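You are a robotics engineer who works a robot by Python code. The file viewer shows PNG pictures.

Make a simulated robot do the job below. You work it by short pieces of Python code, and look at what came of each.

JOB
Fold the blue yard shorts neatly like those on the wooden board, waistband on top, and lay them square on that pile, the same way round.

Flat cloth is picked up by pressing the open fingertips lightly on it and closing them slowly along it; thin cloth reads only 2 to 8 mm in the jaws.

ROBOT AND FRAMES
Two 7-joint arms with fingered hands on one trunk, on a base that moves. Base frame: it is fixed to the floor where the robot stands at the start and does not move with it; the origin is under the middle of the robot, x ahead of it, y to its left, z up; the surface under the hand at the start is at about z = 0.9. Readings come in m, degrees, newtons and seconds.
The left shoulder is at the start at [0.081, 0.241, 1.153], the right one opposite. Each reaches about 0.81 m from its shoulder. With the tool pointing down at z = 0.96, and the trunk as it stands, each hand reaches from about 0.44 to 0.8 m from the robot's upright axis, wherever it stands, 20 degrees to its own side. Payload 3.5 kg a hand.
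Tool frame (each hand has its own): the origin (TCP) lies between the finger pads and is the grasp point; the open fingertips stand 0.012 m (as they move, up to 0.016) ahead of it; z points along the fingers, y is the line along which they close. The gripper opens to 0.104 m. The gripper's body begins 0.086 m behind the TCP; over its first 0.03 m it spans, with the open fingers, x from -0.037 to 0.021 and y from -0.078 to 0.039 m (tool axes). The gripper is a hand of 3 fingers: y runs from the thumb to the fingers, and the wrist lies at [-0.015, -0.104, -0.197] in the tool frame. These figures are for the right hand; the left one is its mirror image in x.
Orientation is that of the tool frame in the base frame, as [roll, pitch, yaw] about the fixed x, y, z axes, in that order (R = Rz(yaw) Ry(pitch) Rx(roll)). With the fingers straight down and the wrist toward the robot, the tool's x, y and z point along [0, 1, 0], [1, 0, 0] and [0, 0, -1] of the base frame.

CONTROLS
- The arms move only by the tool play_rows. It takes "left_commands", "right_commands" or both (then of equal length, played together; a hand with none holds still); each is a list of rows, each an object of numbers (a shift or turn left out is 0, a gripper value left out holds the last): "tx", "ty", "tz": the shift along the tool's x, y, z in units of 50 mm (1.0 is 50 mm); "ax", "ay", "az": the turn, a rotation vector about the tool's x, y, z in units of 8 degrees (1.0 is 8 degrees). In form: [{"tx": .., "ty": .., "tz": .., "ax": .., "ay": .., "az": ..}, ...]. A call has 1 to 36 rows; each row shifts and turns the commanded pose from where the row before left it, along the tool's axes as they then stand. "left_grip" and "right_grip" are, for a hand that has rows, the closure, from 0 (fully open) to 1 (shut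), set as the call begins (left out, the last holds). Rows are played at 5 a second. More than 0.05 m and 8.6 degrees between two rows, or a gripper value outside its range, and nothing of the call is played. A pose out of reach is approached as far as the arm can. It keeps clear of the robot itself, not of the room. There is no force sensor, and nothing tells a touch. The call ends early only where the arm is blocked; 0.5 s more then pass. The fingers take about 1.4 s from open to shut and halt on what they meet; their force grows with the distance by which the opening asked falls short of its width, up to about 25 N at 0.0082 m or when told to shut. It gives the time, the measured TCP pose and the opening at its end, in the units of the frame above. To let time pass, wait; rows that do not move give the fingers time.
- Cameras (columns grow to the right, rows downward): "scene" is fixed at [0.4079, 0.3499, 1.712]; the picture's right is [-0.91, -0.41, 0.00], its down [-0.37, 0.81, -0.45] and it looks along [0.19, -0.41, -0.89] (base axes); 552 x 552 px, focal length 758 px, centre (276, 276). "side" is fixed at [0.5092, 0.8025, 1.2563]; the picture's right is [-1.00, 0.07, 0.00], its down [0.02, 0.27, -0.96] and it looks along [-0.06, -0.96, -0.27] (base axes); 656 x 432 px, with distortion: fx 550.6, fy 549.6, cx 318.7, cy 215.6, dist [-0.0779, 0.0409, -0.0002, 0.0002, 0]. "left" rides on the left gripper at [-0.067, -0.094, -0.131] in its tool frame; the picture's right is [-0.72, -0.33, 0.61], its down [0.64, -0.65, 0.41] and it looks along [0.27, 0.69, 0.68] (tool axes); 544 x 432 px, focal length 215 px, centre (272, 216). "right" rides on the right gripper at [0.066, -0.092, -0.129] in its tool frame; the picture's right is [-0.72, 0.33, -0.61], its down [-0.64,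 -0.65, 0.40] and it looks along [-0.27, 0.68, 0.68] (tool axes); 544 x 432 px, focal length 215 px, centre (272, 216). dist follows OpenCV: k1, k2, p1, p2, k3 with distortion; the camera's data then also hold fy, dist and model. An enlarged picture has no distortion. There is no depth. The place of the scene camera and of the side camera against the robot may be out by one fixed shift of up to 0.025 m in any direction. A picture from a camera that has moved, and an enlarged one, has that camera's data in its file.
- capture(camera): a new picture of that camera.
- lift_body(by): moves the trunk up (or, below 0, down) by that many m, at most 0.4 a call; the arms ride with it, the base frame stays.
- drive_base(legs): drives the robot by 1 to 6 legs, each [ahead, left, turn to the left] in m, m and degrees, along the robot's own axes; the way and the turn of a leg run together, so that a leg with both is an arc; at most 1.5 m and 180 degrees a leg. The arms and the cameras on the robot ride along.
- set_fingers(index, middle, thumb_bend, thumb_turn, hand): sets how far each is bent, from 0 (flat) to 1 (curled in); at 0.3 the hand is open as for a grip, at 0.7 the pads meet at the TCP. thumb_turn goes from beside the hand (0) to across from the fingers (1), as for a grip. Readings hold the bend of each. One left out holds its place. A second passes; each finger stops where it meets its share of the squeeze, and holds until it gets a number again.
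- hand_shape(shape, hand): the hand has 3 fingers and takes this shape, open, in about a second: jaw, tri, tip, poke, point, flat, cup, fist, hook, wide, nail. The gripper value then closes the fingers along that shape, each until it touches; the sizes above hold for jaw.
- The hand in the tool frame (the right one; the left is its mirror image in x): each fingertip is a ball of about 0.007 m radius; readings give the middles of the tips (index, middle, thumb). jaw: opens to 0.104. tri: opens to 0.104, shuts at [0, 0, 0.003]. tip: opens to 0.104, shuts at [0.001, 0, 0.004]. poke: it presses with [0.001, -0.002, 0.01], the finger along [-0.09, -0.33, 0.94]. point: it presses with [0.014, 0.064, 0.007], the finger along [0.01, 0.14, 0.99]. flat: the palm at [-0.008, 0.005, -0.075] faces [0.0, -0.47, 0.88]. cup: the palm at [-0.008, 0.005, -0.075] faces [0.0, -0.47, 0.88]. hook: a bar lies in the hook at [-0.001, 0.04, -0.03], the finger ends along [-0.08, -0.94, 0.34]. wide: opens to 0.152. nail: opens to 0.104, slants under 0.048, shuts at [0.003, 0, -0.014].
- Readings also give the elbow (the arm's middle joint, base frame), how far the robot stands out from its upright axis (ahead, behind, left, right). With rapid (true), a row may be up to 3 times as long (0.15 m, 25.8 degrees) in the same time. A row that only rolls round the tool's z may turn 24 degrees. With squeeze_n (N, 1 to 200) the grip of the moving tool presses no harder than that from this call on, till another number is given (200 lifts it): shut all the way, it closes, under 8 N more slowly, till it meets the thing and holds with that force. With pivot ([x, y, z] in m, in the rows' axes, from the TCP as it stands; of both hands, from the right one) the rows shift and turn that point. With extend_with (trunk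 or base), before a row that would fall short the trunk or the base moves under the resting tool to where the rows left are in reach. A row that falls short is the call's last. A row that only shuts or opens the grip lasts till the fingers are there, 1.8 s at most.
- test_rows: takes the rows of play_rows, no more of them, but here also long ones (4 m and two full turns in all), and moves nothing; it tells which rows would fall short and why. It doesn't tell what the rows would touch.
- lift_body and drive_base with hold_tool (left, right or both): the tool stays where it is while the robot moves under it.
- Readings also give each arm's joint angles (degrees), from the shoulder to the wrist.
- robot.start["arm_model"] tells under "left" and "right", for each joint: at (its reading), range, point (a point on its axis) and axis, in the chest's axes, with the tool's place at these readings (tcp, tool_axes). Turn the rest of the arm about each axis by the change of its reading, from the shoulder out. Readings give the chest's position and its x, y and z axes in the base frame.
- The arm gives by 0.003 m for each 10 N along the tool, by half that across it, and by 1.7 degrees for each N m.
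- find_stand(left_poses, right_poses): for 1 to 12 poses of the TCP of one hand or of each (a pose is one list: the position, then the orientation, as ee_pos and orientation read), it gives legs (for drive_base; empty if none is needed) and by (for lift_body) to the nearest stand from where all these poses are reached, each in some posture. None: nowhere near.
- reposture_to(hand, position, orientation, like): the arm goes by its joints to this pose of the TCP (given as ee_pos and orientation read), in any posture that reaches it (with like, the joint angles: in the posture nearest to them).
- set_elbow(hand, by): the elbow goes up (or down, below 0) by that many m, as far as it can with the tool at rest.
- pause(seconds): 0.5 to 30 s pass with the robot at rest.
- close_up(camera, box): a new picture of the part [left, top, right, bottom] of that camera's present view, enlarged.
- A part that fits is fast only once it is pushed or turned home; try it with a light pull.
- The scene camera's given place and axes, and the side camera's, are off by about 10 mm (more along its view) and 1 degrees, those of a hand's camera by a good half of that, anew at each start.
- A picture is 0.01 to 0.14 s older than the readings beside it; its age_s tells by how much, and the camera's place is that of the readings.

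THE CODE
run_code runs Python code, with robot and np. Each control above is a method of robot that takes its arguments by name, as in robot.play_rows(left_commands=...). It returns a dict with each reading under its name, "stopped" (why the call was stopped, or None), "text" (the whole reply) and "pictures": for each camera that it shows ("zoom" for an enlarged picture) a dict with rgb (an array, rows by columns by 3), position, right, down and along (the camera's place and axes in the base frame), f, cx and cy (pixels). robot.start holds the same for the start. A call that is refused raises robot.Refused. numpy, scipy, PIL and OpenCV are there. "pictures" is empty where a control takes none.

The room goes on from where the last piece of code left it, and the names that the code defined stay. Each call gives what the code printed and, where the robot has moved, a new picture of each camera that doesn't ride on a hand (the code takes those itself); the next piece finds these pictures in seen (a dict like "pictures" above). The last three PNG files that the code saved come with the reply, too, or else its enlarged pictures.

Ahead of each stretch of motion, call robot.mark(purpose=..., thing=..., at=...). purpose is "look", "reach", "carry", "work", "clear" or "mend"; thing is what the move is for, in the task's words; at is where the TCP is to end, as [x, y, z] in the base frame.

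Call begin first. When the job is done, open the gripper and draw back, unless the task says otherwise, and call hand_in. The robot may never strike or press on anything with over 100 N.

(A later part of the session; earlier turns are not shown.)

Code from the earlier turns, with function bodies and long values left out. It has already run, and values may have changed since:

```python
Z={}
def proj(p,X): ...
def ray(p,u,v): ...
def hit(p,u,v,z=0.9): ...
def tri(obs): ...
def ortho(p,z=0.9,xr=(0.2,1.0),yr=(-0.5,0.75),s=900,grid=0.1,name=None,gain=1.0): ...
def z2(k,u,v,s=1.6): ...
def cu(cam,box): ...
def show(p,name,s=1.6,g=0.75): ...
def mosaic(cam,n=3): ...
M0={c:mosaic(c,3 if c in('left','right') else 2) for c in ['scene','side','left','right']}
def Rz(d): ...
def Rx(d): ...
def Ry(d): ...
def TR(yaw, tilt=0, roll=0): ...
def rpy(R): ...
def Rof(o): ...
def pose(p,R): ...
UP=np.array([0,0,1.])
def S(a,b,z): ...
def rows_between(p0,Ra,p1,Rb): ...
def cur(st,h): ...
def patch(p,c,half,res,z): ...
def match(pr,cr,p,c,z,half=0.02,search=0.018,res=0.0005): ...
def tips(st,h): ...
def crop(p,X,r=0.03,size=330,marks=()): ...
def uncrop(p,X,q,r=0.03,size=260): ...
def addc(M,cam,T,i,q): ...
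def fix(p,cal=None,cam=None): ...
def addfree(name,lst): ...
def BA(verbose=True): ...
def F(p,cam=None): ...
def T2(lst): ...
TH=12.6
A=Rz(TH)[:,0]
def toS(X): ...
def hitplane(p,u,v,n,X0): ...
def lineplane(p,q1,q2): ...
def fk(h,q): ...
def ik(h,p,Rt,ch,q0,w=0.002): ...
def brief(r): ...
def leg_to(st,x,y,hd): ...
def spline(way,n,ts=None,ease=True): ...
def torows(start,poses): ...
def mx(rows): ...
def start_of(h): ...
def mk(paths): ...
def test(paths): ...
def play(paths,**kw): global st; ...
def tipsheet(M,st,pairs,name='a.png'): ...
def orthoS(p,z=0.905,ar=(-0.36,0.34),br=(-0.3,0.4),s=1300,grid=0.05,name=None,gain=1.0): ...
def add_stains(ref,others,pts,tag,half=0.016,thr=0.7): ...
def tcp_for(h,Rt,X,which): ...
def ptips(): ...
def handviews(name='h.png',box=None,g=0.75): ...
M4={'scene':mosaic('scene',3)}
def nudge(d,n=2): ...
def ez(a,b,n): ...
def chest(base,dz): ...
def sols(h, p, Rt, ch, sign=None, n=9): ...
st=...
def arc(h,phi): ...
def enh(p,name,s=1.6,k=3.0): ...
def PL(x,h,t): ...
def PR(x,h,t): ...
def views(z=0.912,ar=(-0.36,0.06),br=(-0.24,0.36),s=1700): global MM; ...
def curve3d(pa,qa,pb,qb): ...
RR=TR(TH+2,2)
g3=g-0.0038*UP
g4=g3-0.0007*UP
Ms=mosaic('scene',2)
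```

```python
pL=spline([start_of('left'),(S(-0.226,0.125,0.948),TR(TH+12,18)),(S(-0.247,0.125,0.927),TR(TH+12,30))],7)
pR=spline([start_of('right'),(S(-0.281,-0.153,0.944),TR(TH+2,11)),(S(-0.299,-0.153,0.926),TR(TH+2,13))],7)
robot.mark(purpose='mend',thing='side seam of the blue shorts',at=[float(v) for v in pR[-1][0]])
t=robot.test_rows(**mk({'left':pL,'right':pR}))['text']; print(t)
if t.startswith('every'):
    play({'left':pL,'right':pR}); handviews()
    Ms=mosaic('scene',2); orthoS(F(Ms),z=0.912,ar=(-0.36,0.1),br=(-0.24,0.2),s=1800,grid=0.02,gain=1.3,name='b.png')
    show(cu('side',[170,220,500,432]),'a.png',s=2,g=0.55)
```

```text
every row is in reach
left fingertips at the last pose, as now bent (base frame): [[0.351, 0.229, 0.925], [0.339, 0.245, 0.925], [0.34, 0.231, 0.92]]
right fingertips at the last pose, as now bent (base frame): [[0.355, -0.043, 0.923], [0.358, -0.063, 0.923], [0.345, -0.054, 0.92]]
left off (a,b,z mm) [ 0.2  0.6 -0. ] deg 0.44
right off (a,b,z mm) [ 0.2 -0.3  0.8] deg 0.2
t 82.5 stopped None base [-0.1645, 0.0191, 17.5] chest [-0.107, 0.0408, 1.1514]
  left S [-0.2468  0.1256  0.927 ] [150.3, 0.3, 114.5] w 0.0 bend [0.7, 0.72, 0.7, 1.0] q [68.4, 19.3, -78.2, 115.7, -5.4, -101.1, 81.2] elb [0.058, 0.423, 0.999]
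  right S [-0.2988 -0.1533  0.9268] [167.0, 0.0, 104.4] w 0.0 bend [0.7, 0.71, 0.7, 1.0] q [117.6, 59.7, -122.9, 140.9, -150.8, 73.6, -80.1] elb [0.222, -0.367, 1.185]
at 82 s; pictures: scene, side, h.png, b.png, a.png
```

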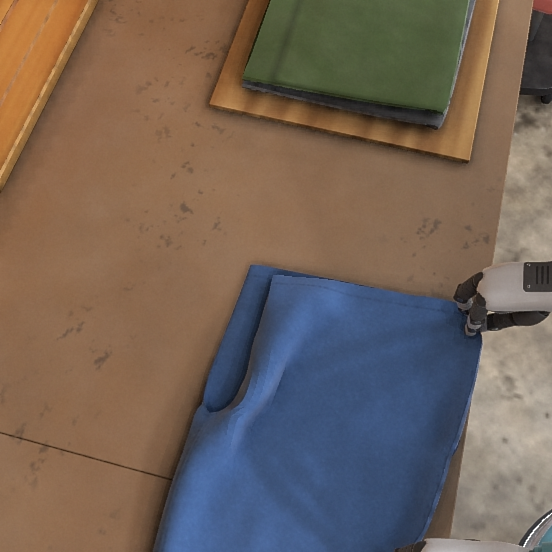

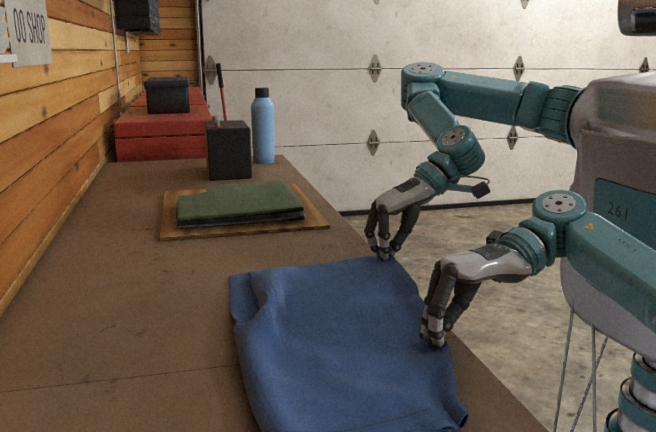

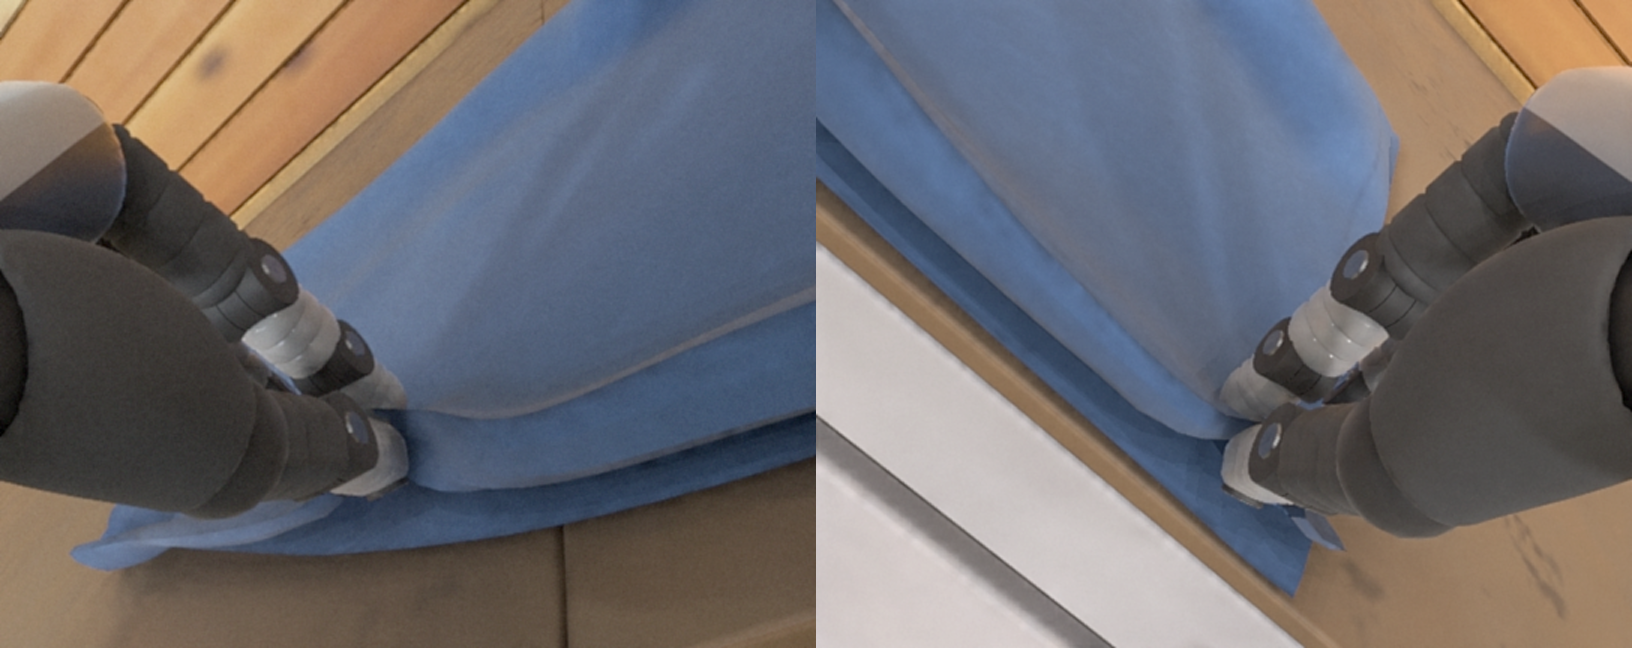

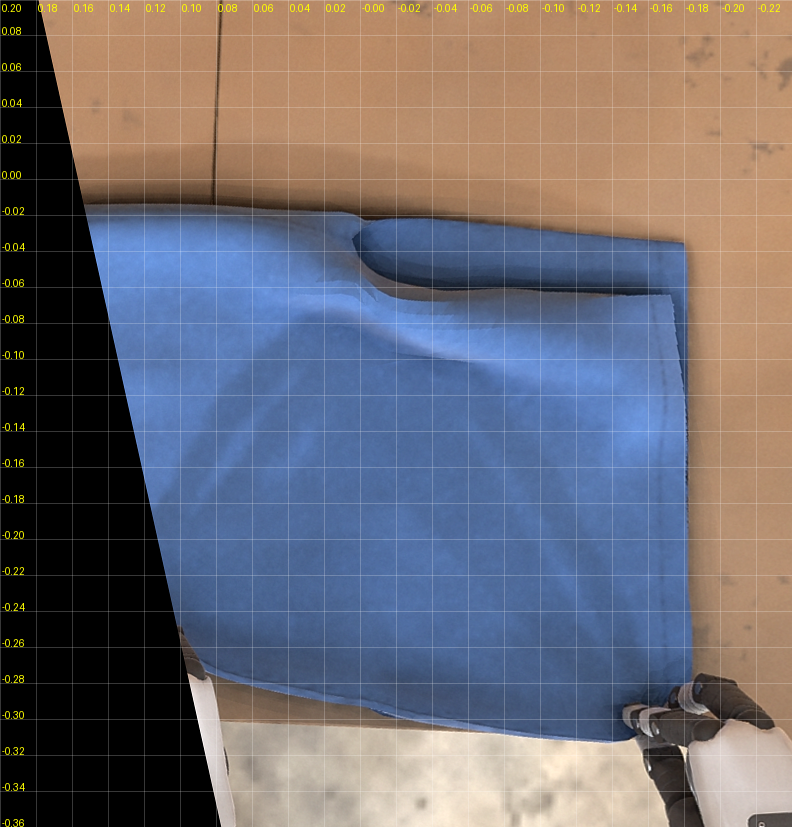

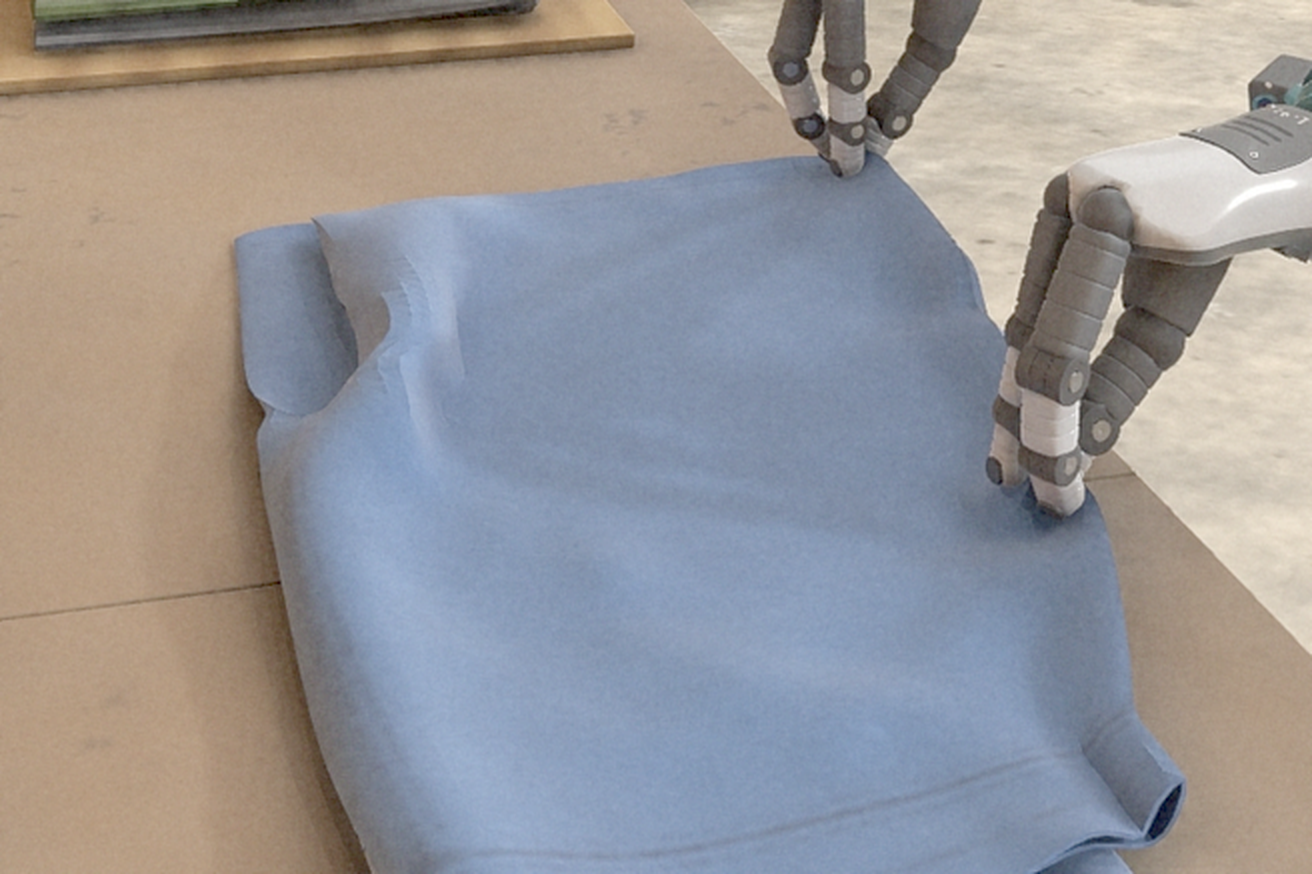

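```python
robot.mark(purpose='clear',thing='side seam of the blue shorts',at=[float(v) for v in S(-0.26,-0.12,1.04)])
pl,Rl=start_of('left'); pr,Rr=start_of('right')
pL=spline([(pl,Rl),(pl+0.008*UP+0.008*A,Rl),(pl+0.02*UP+0.004*A,Rl),(pl+0.05*UP,TR(TH+6,22)),(S(-0.2,0.21,1.04),TR(TH-20,5))],11,ts=[0,0.2,0.4,0.6,1])
pR=spline([(pr,Rr),(pr+0.005*UP+0.008*A,Rr),(pr+0.016*UP+0.008*A,Rr),(pr+0.05*UP+0.01*A,TR(TH,10)),(S(-0.26,-0.12,1.04),TR(TH-12,3))],11,ts=[0,0.2,0.4,0.6,1])
play({'left':pL,'right':pR},left_grip=0.6,right_grip=0.6)
views()
```

```text
left off (a,b,z mm) [ 0.4  1.  -0.2] deg 0.37
right off (a,b,z mm) [-0.1  0.3  1. ] deg 0.17
t 85.2 stopped None base [-0.1645, 0.0191, 17.5] chest [-0.1075, 0.0407, 1.1527]
  left S [-0.1996  0.211   1.0398] [175.3, 0.1, 82.4] w 0.0405 bend [0.54, 0.54, 0.54, 1.0] q [83.9, 31.6, -51.5, 96.3, 57.5, -83.6, 26.9] elb [0.046, 0.488, 1.092]
  right S [-0.2601 -0.1197  1.041 ] [177.1, -0.1, 90.5] w 0.0417 bend [0.54, 0.54, 0.54, 1.0] q [131.4, 44.5, -109.6, 121.2, -109.8, 82.7, -85.6] elb [0.238, -0.303, 1.263]
at 85 s; pictures: scene, side, b.png, c.png, a.png
```

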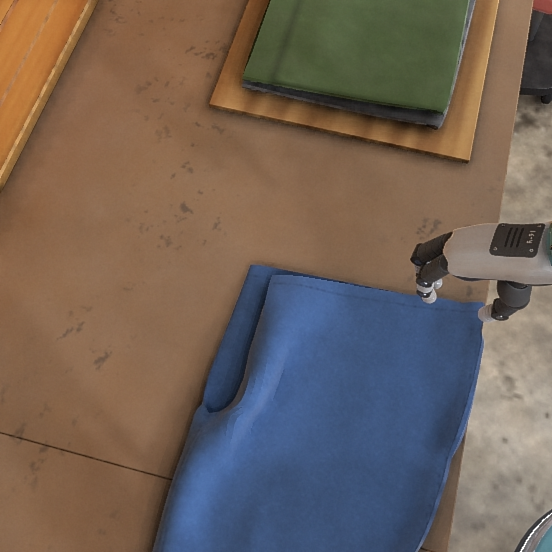

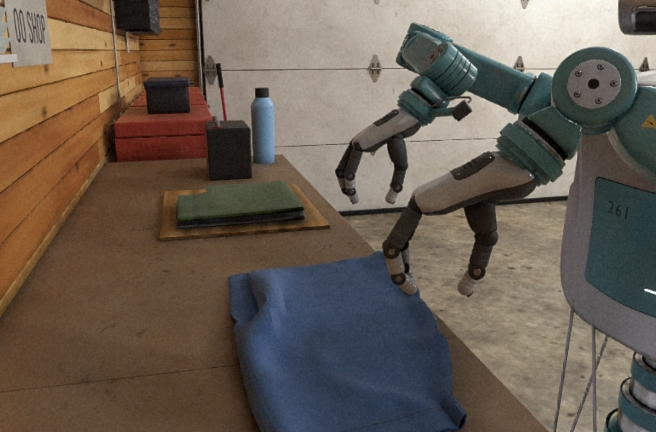

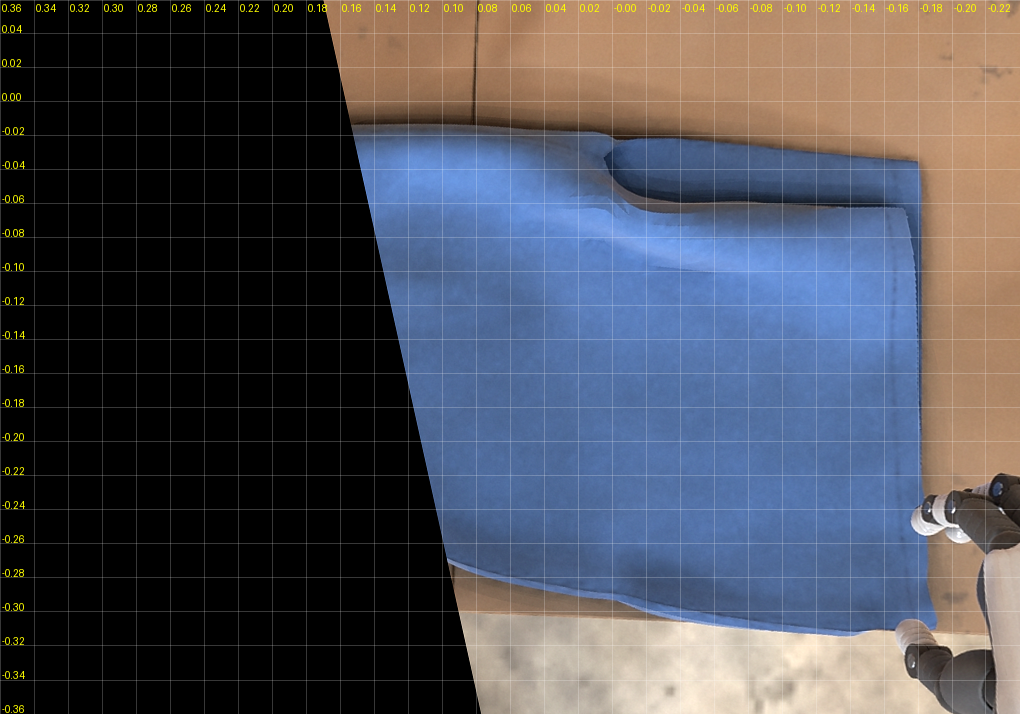

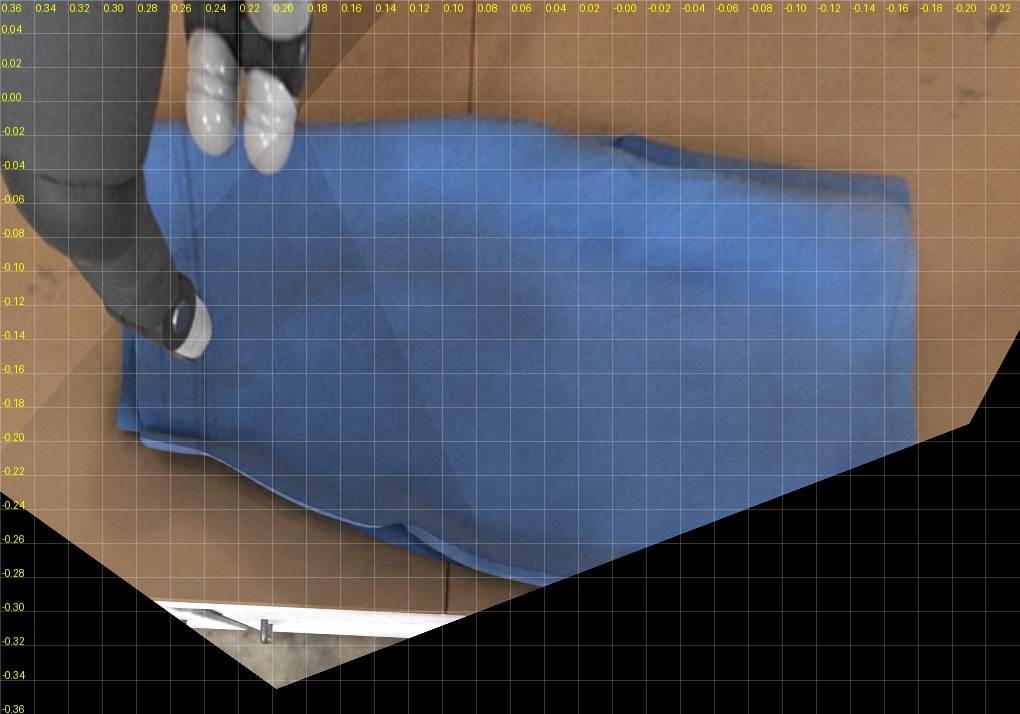

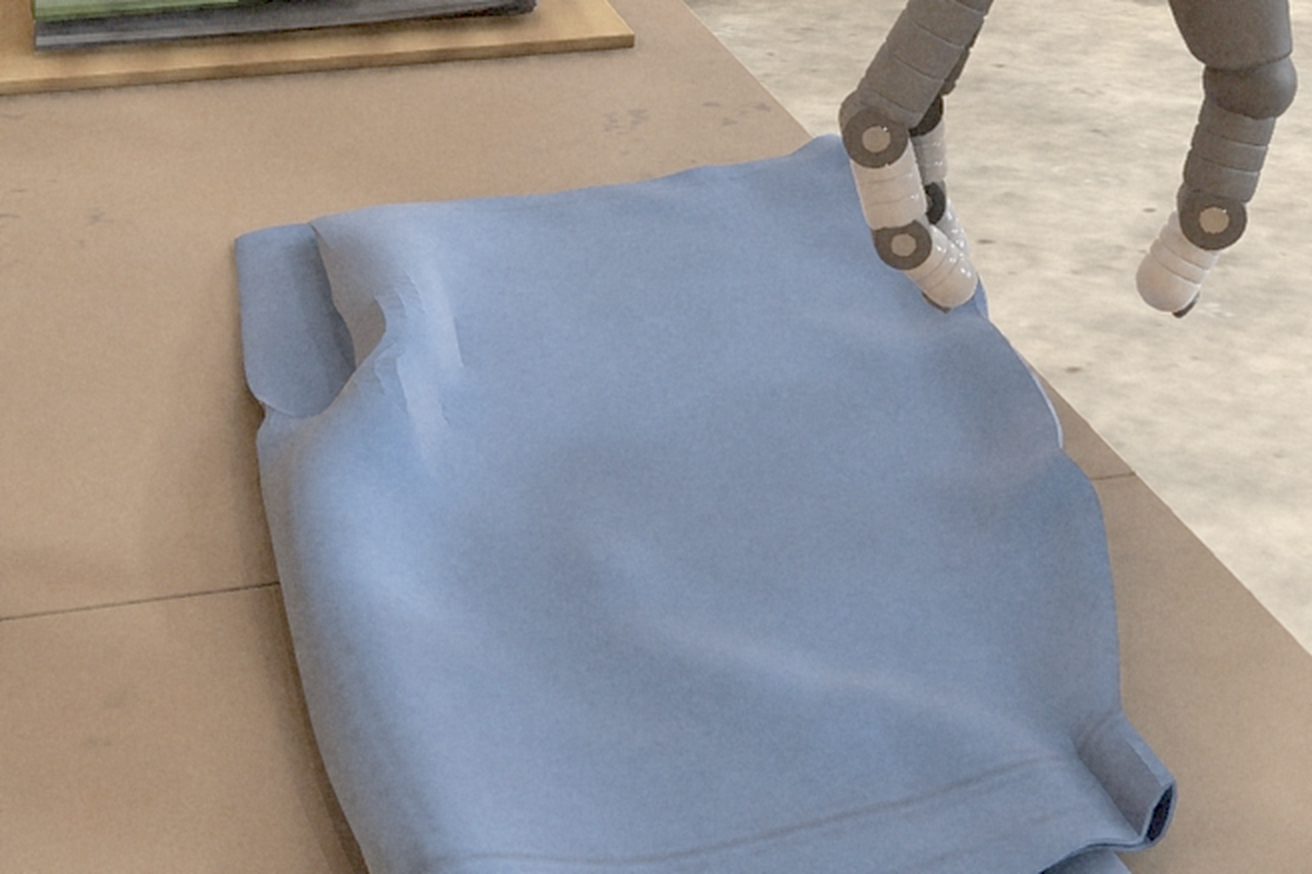

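```python
import inspect
brief(st)
views()
```

```text
t 85.2 stopped None base [-0.1645, 0.0191, 17.5] chest [-0.1075, 0.0407, 1.1527]
  left S [-0.1996  0.211   1.0398] [175.3, 0.1, 82.4] w 0.0405 bend [0.54, 0.54, 0.54, 1.0] q [83.9, 31.6, -51.5, 96.3, 57.5, -83.6, 26.9] elb [0.046, 0.488, 1.092]
  right S [-0.2601 -0.1197  1.041 ] [177.1, -0.1, 90.5] w 0.0417 bend [0.54, 0.54, 0.54, 1.0] q [131.4, 44.5, -109.6, 121.2, -109.8, 82.7, -85.6] elb [0.238, -0.303, 1.263]
at 85 s; pictures: b.png, c.png, a.png
```

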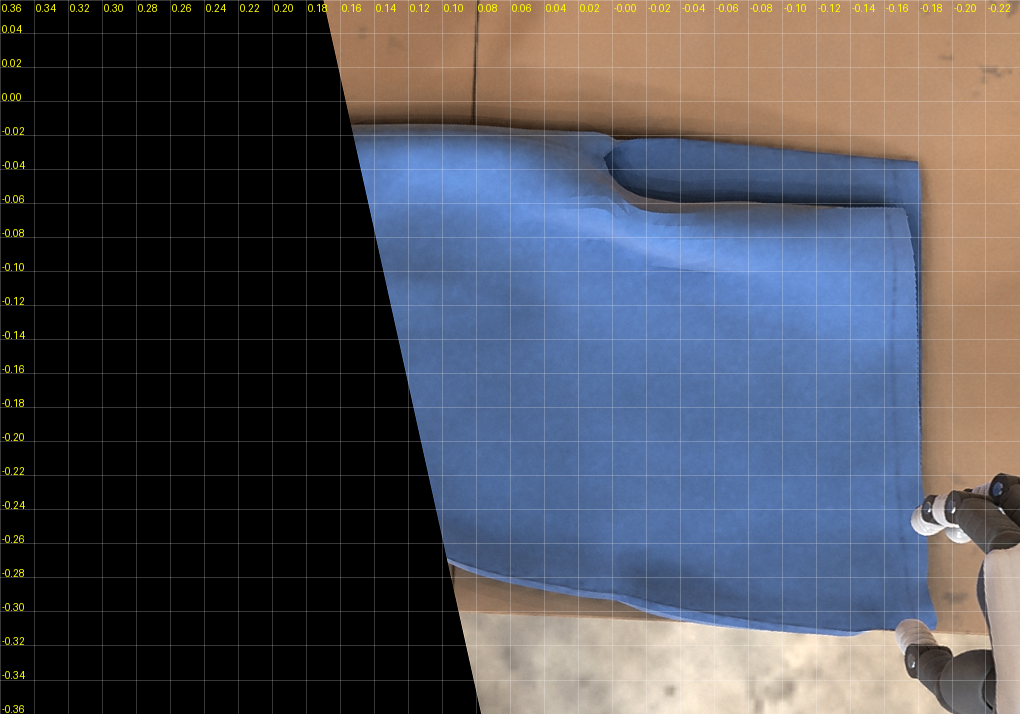

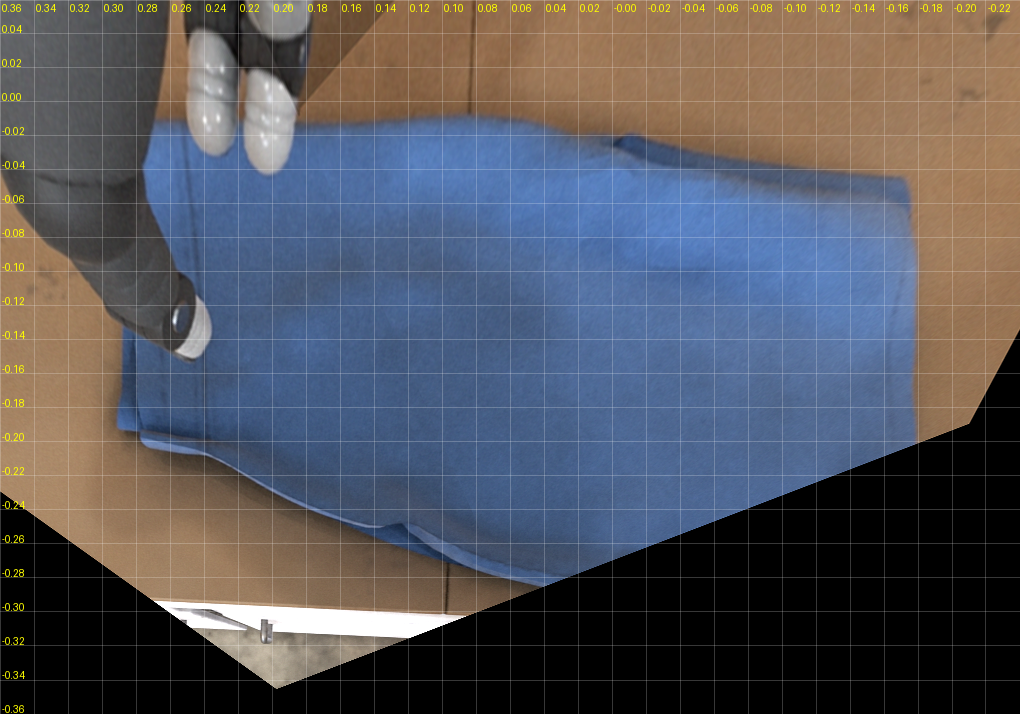

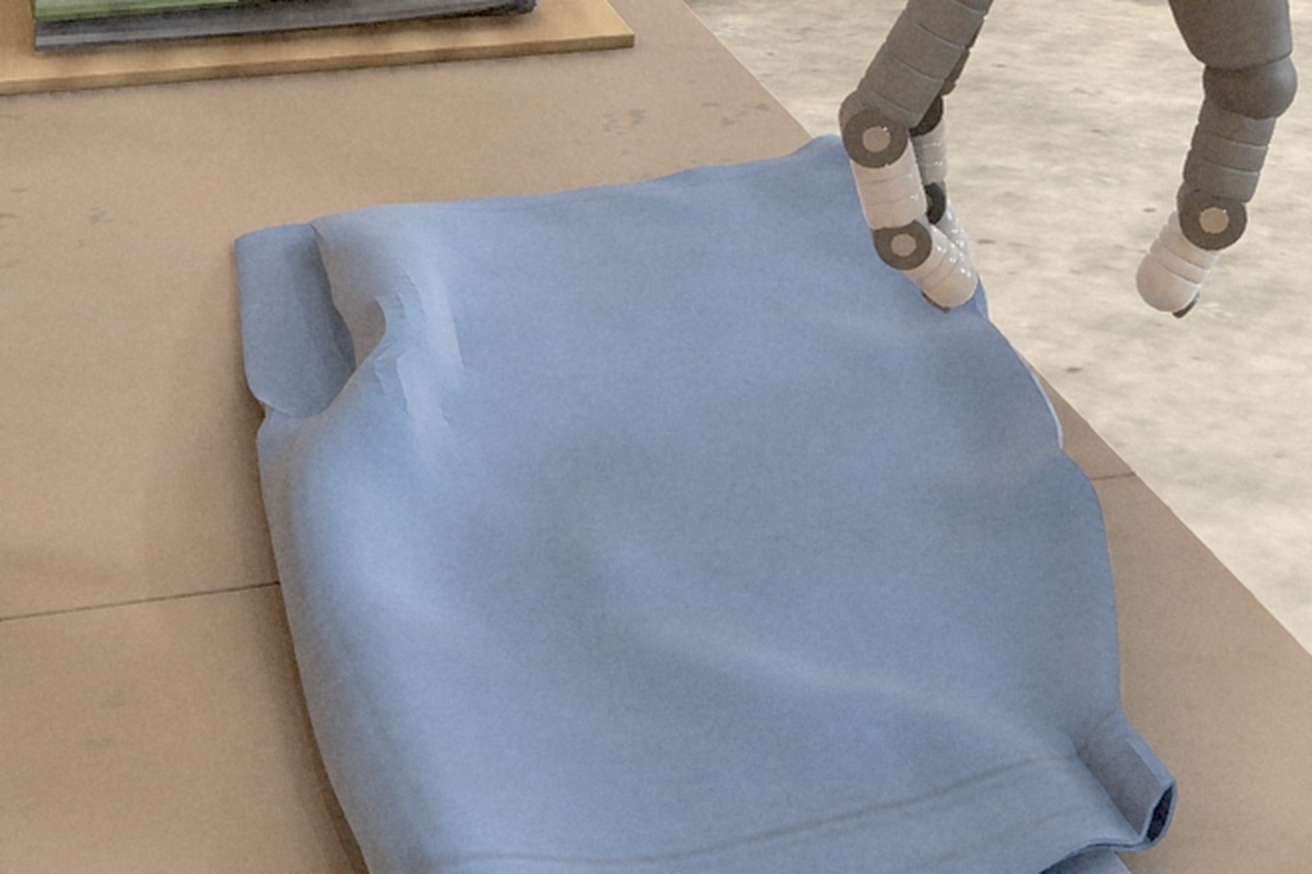

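```python
print(M4.keys(), M0.keys() if hasattr(M0,'keys') else type(M0), Z.keys() if hasattr(Z,'keys') else type(Z))
p=robot.capture(camera='scene')['pictures']['scene']; show(p,'a.png',s=2,g=0.8)
ortho(F(MM['scene']),z=0.938,xr=(0.40,0.88),yr=(-0.7,-0.18),s=1900,grid=0.02,name='b.png')
show(cu('side',[150,150,400,270]),'c.png',s=2,g=0.7)
```

```text
dict_keys(['scene']) dict_keys(['scene', 'side', 'left', 'right']) dict_keys(['s', 'r', 'c', 's1', 's2', 'r1', 'rw', 'sw', 'sn', 'sc', 'lw', 'cn', 'lc', 'rw2', 'rw3', 'lw3'])
at 85 s; pictures: a.png, b.png, c.png
```

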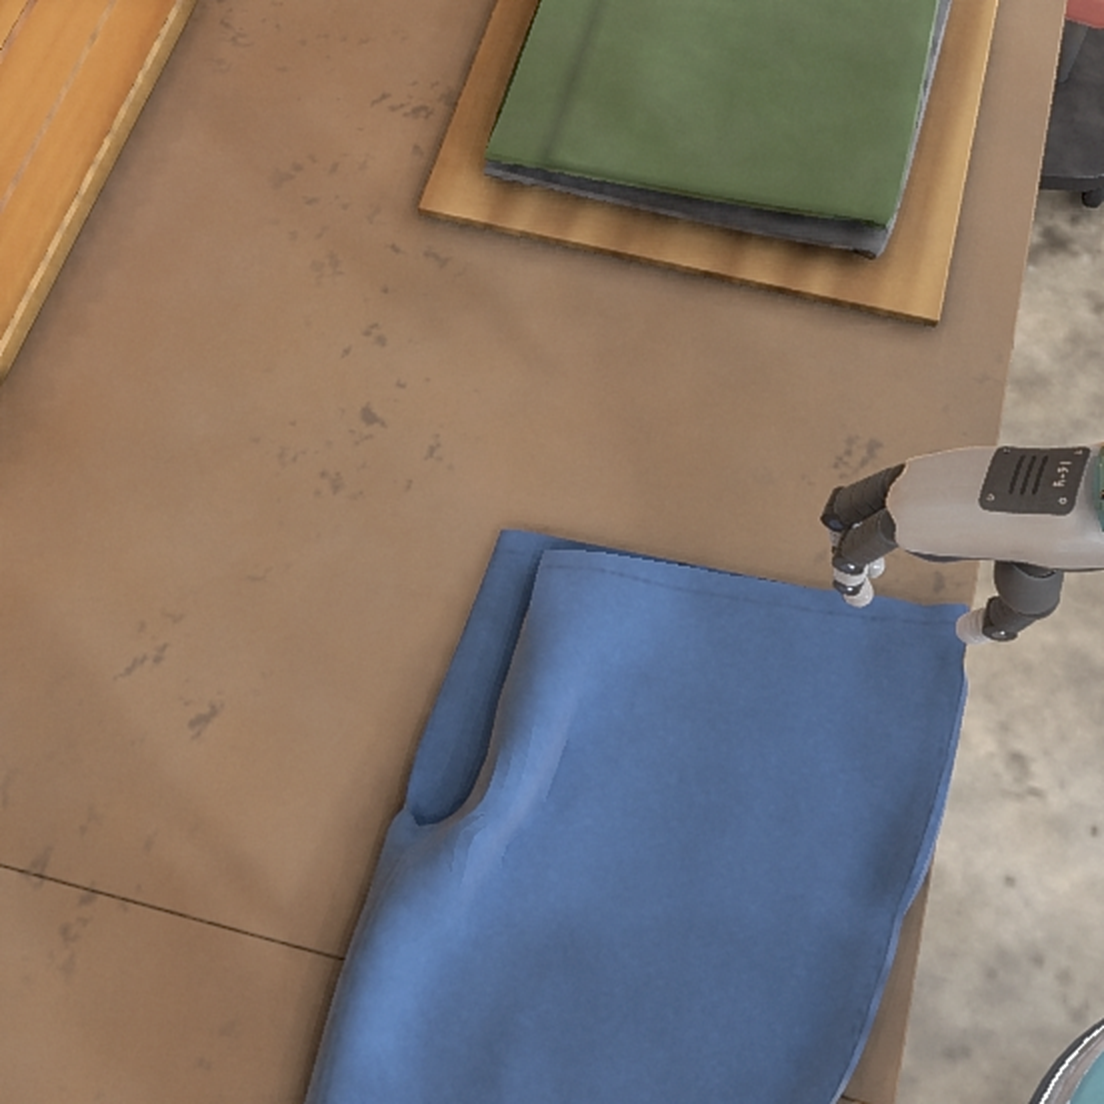

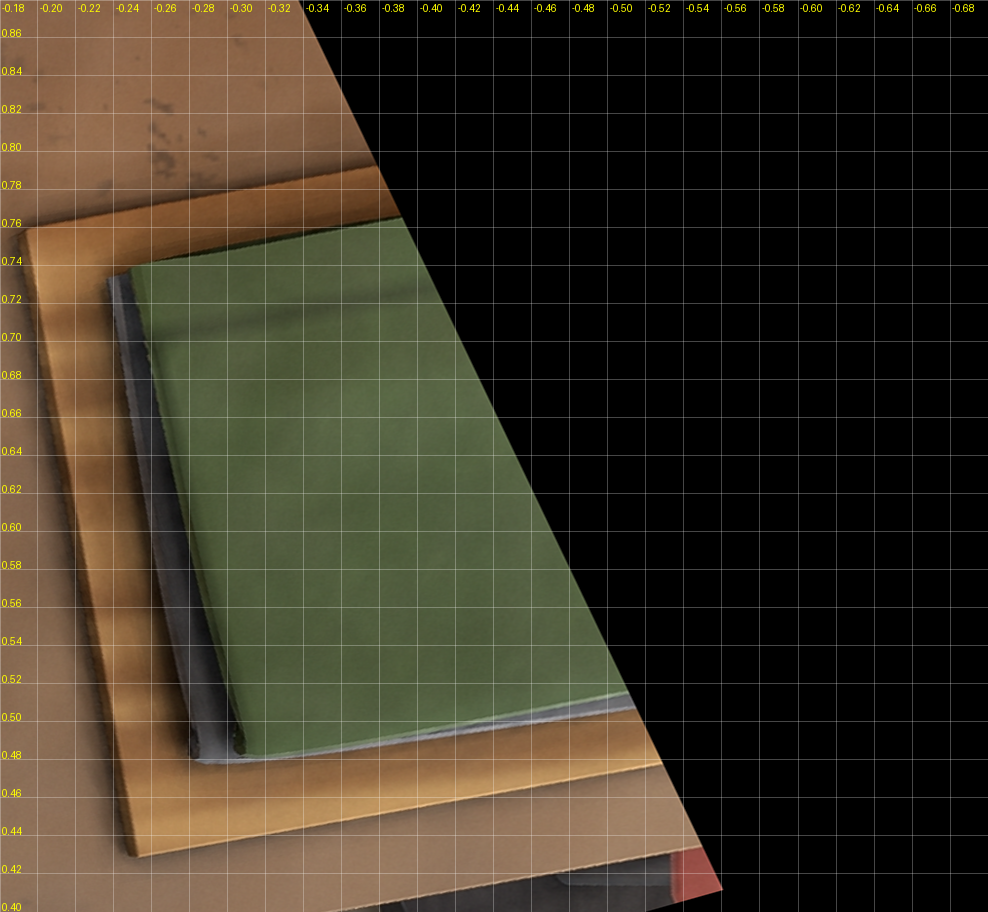

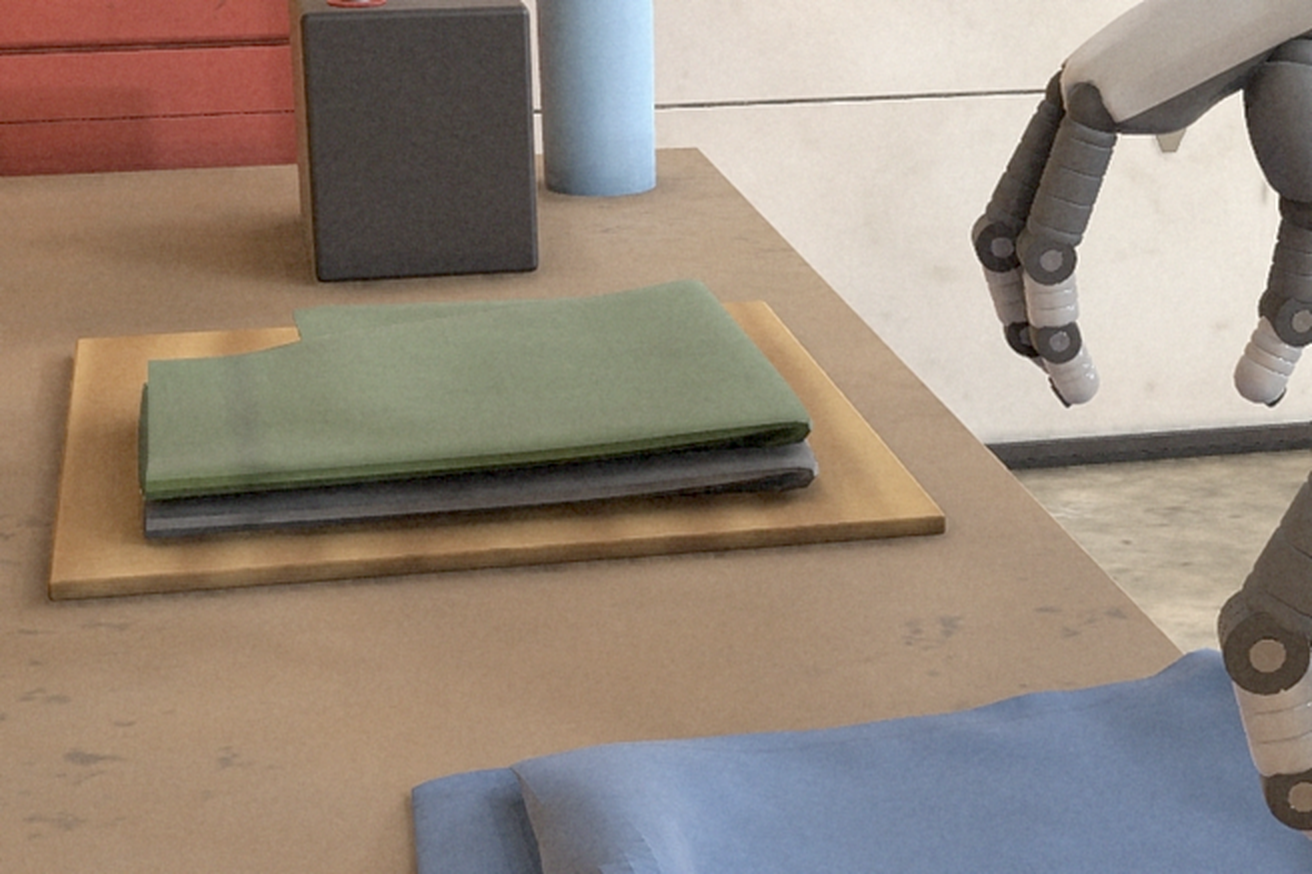

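```python
ortho(F(MM['right'],'right'),z=0.936,xr=(0.40,0.88),yr=(-0.7,-0.18),s=1900,grid=0.02,name='b.png')
show(MM['right'],'a.png',s=1,g=0.8)
ortho(F(M0['right'],'right'),z=0.936,xr=(0.40,0.88),yr=(-0.7,-0.18),s=1900,grid=0.02,name='c.png')
```

```text
at 85 s; pictures: b.png, a.png, c.png
```

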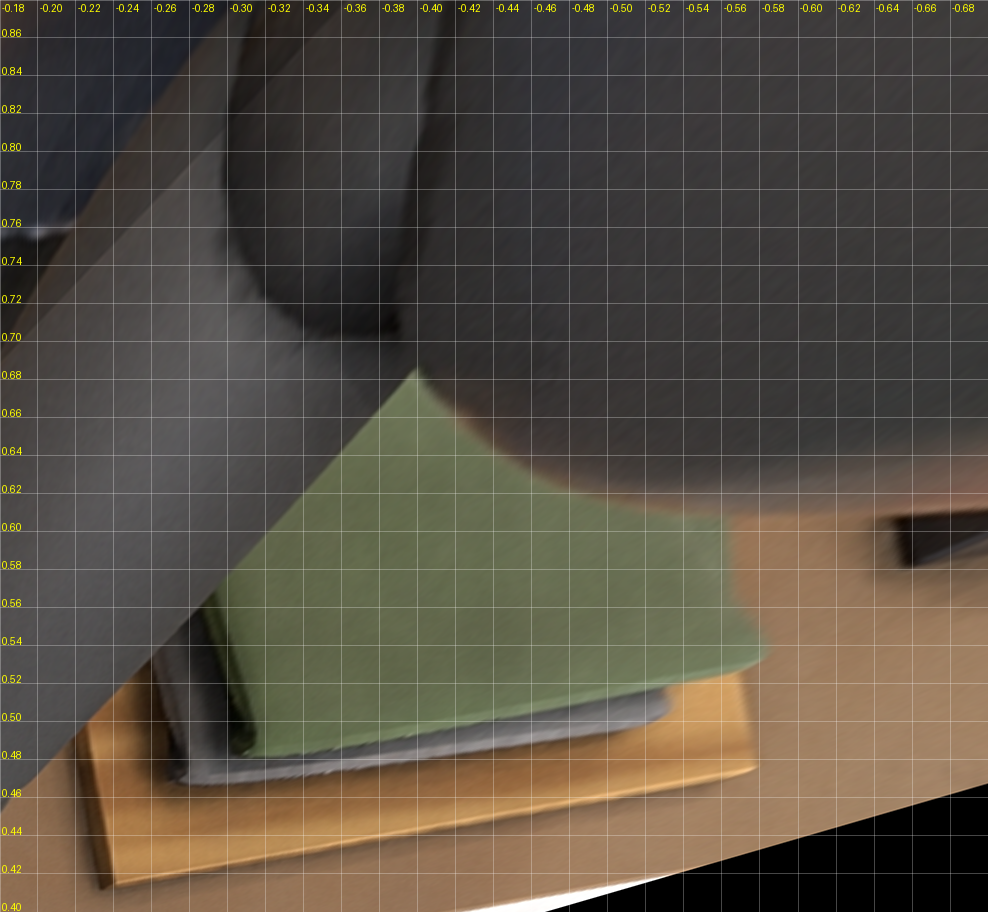

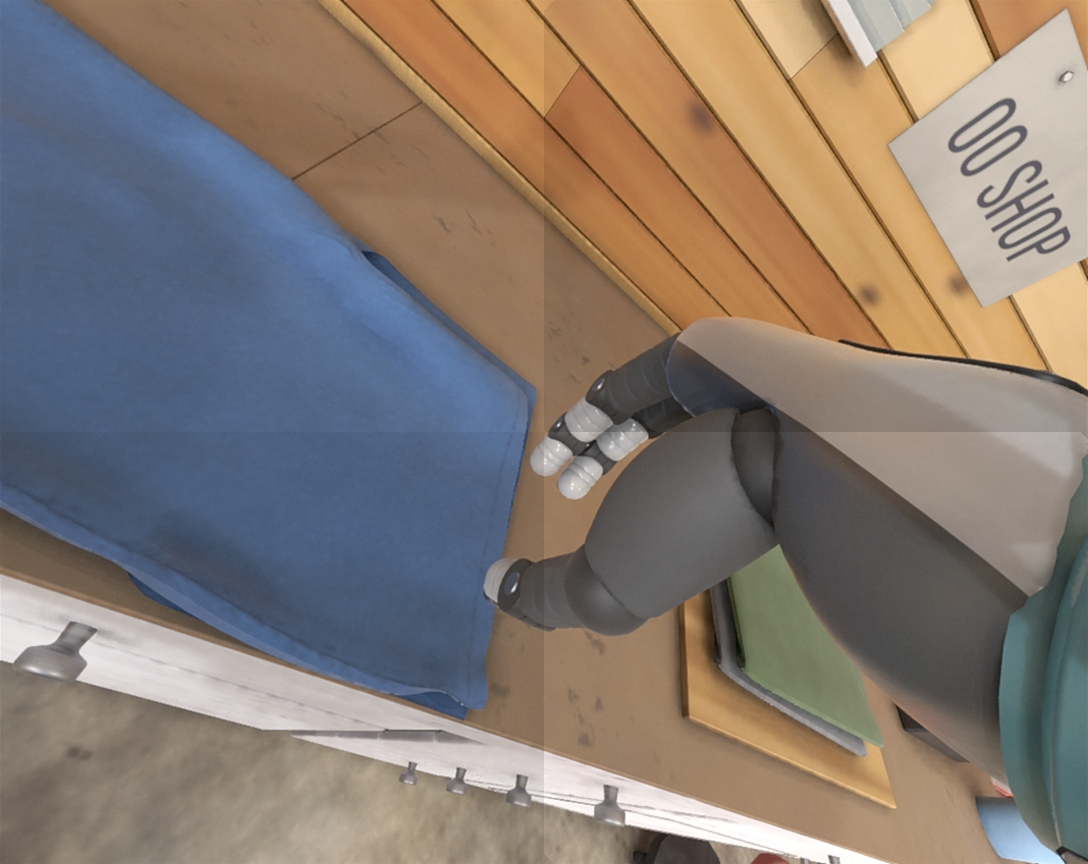

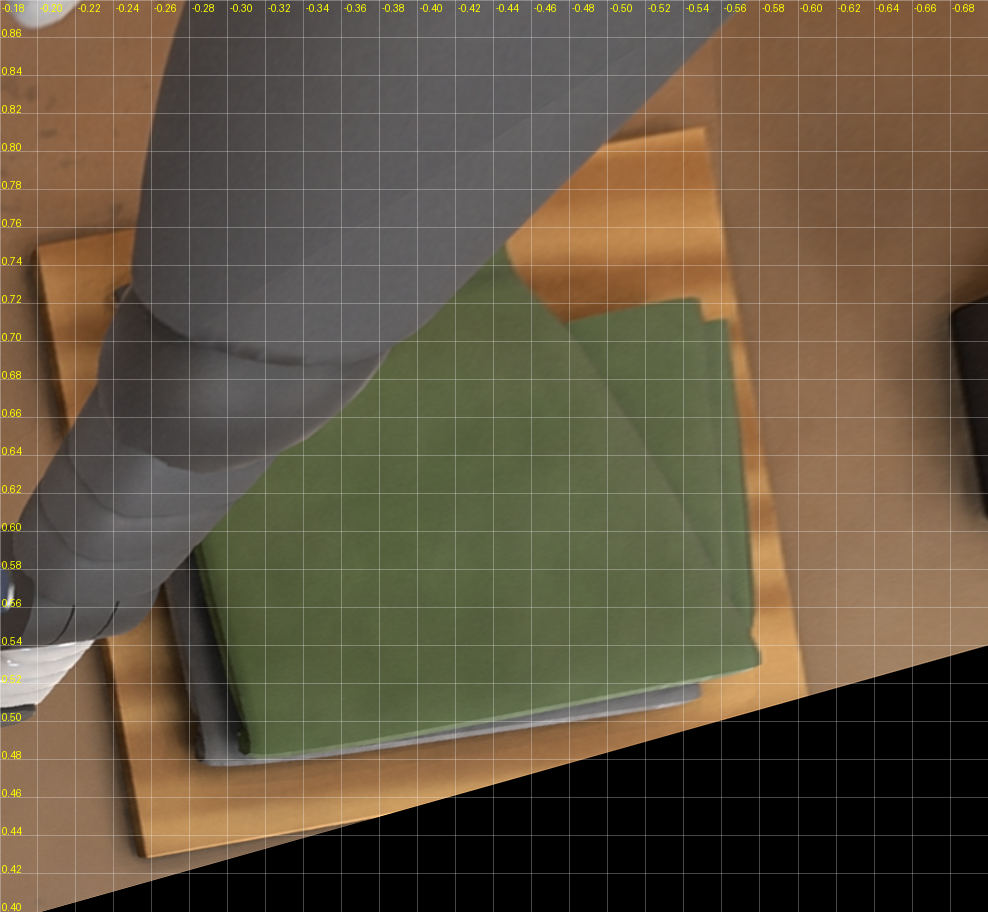

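```python
show(cu('side',[170,222,250,262]),'a.png',s=2,g=0.5)
show(cu('side',[240,222,320,262]),'b.png',s=2,g=0.5)
show(cu('scene',[235,55,345,125]),'c.png',s=2,g=0.5)
```

```text
at 85 s; pictures: a.png, b.png, c.png
```

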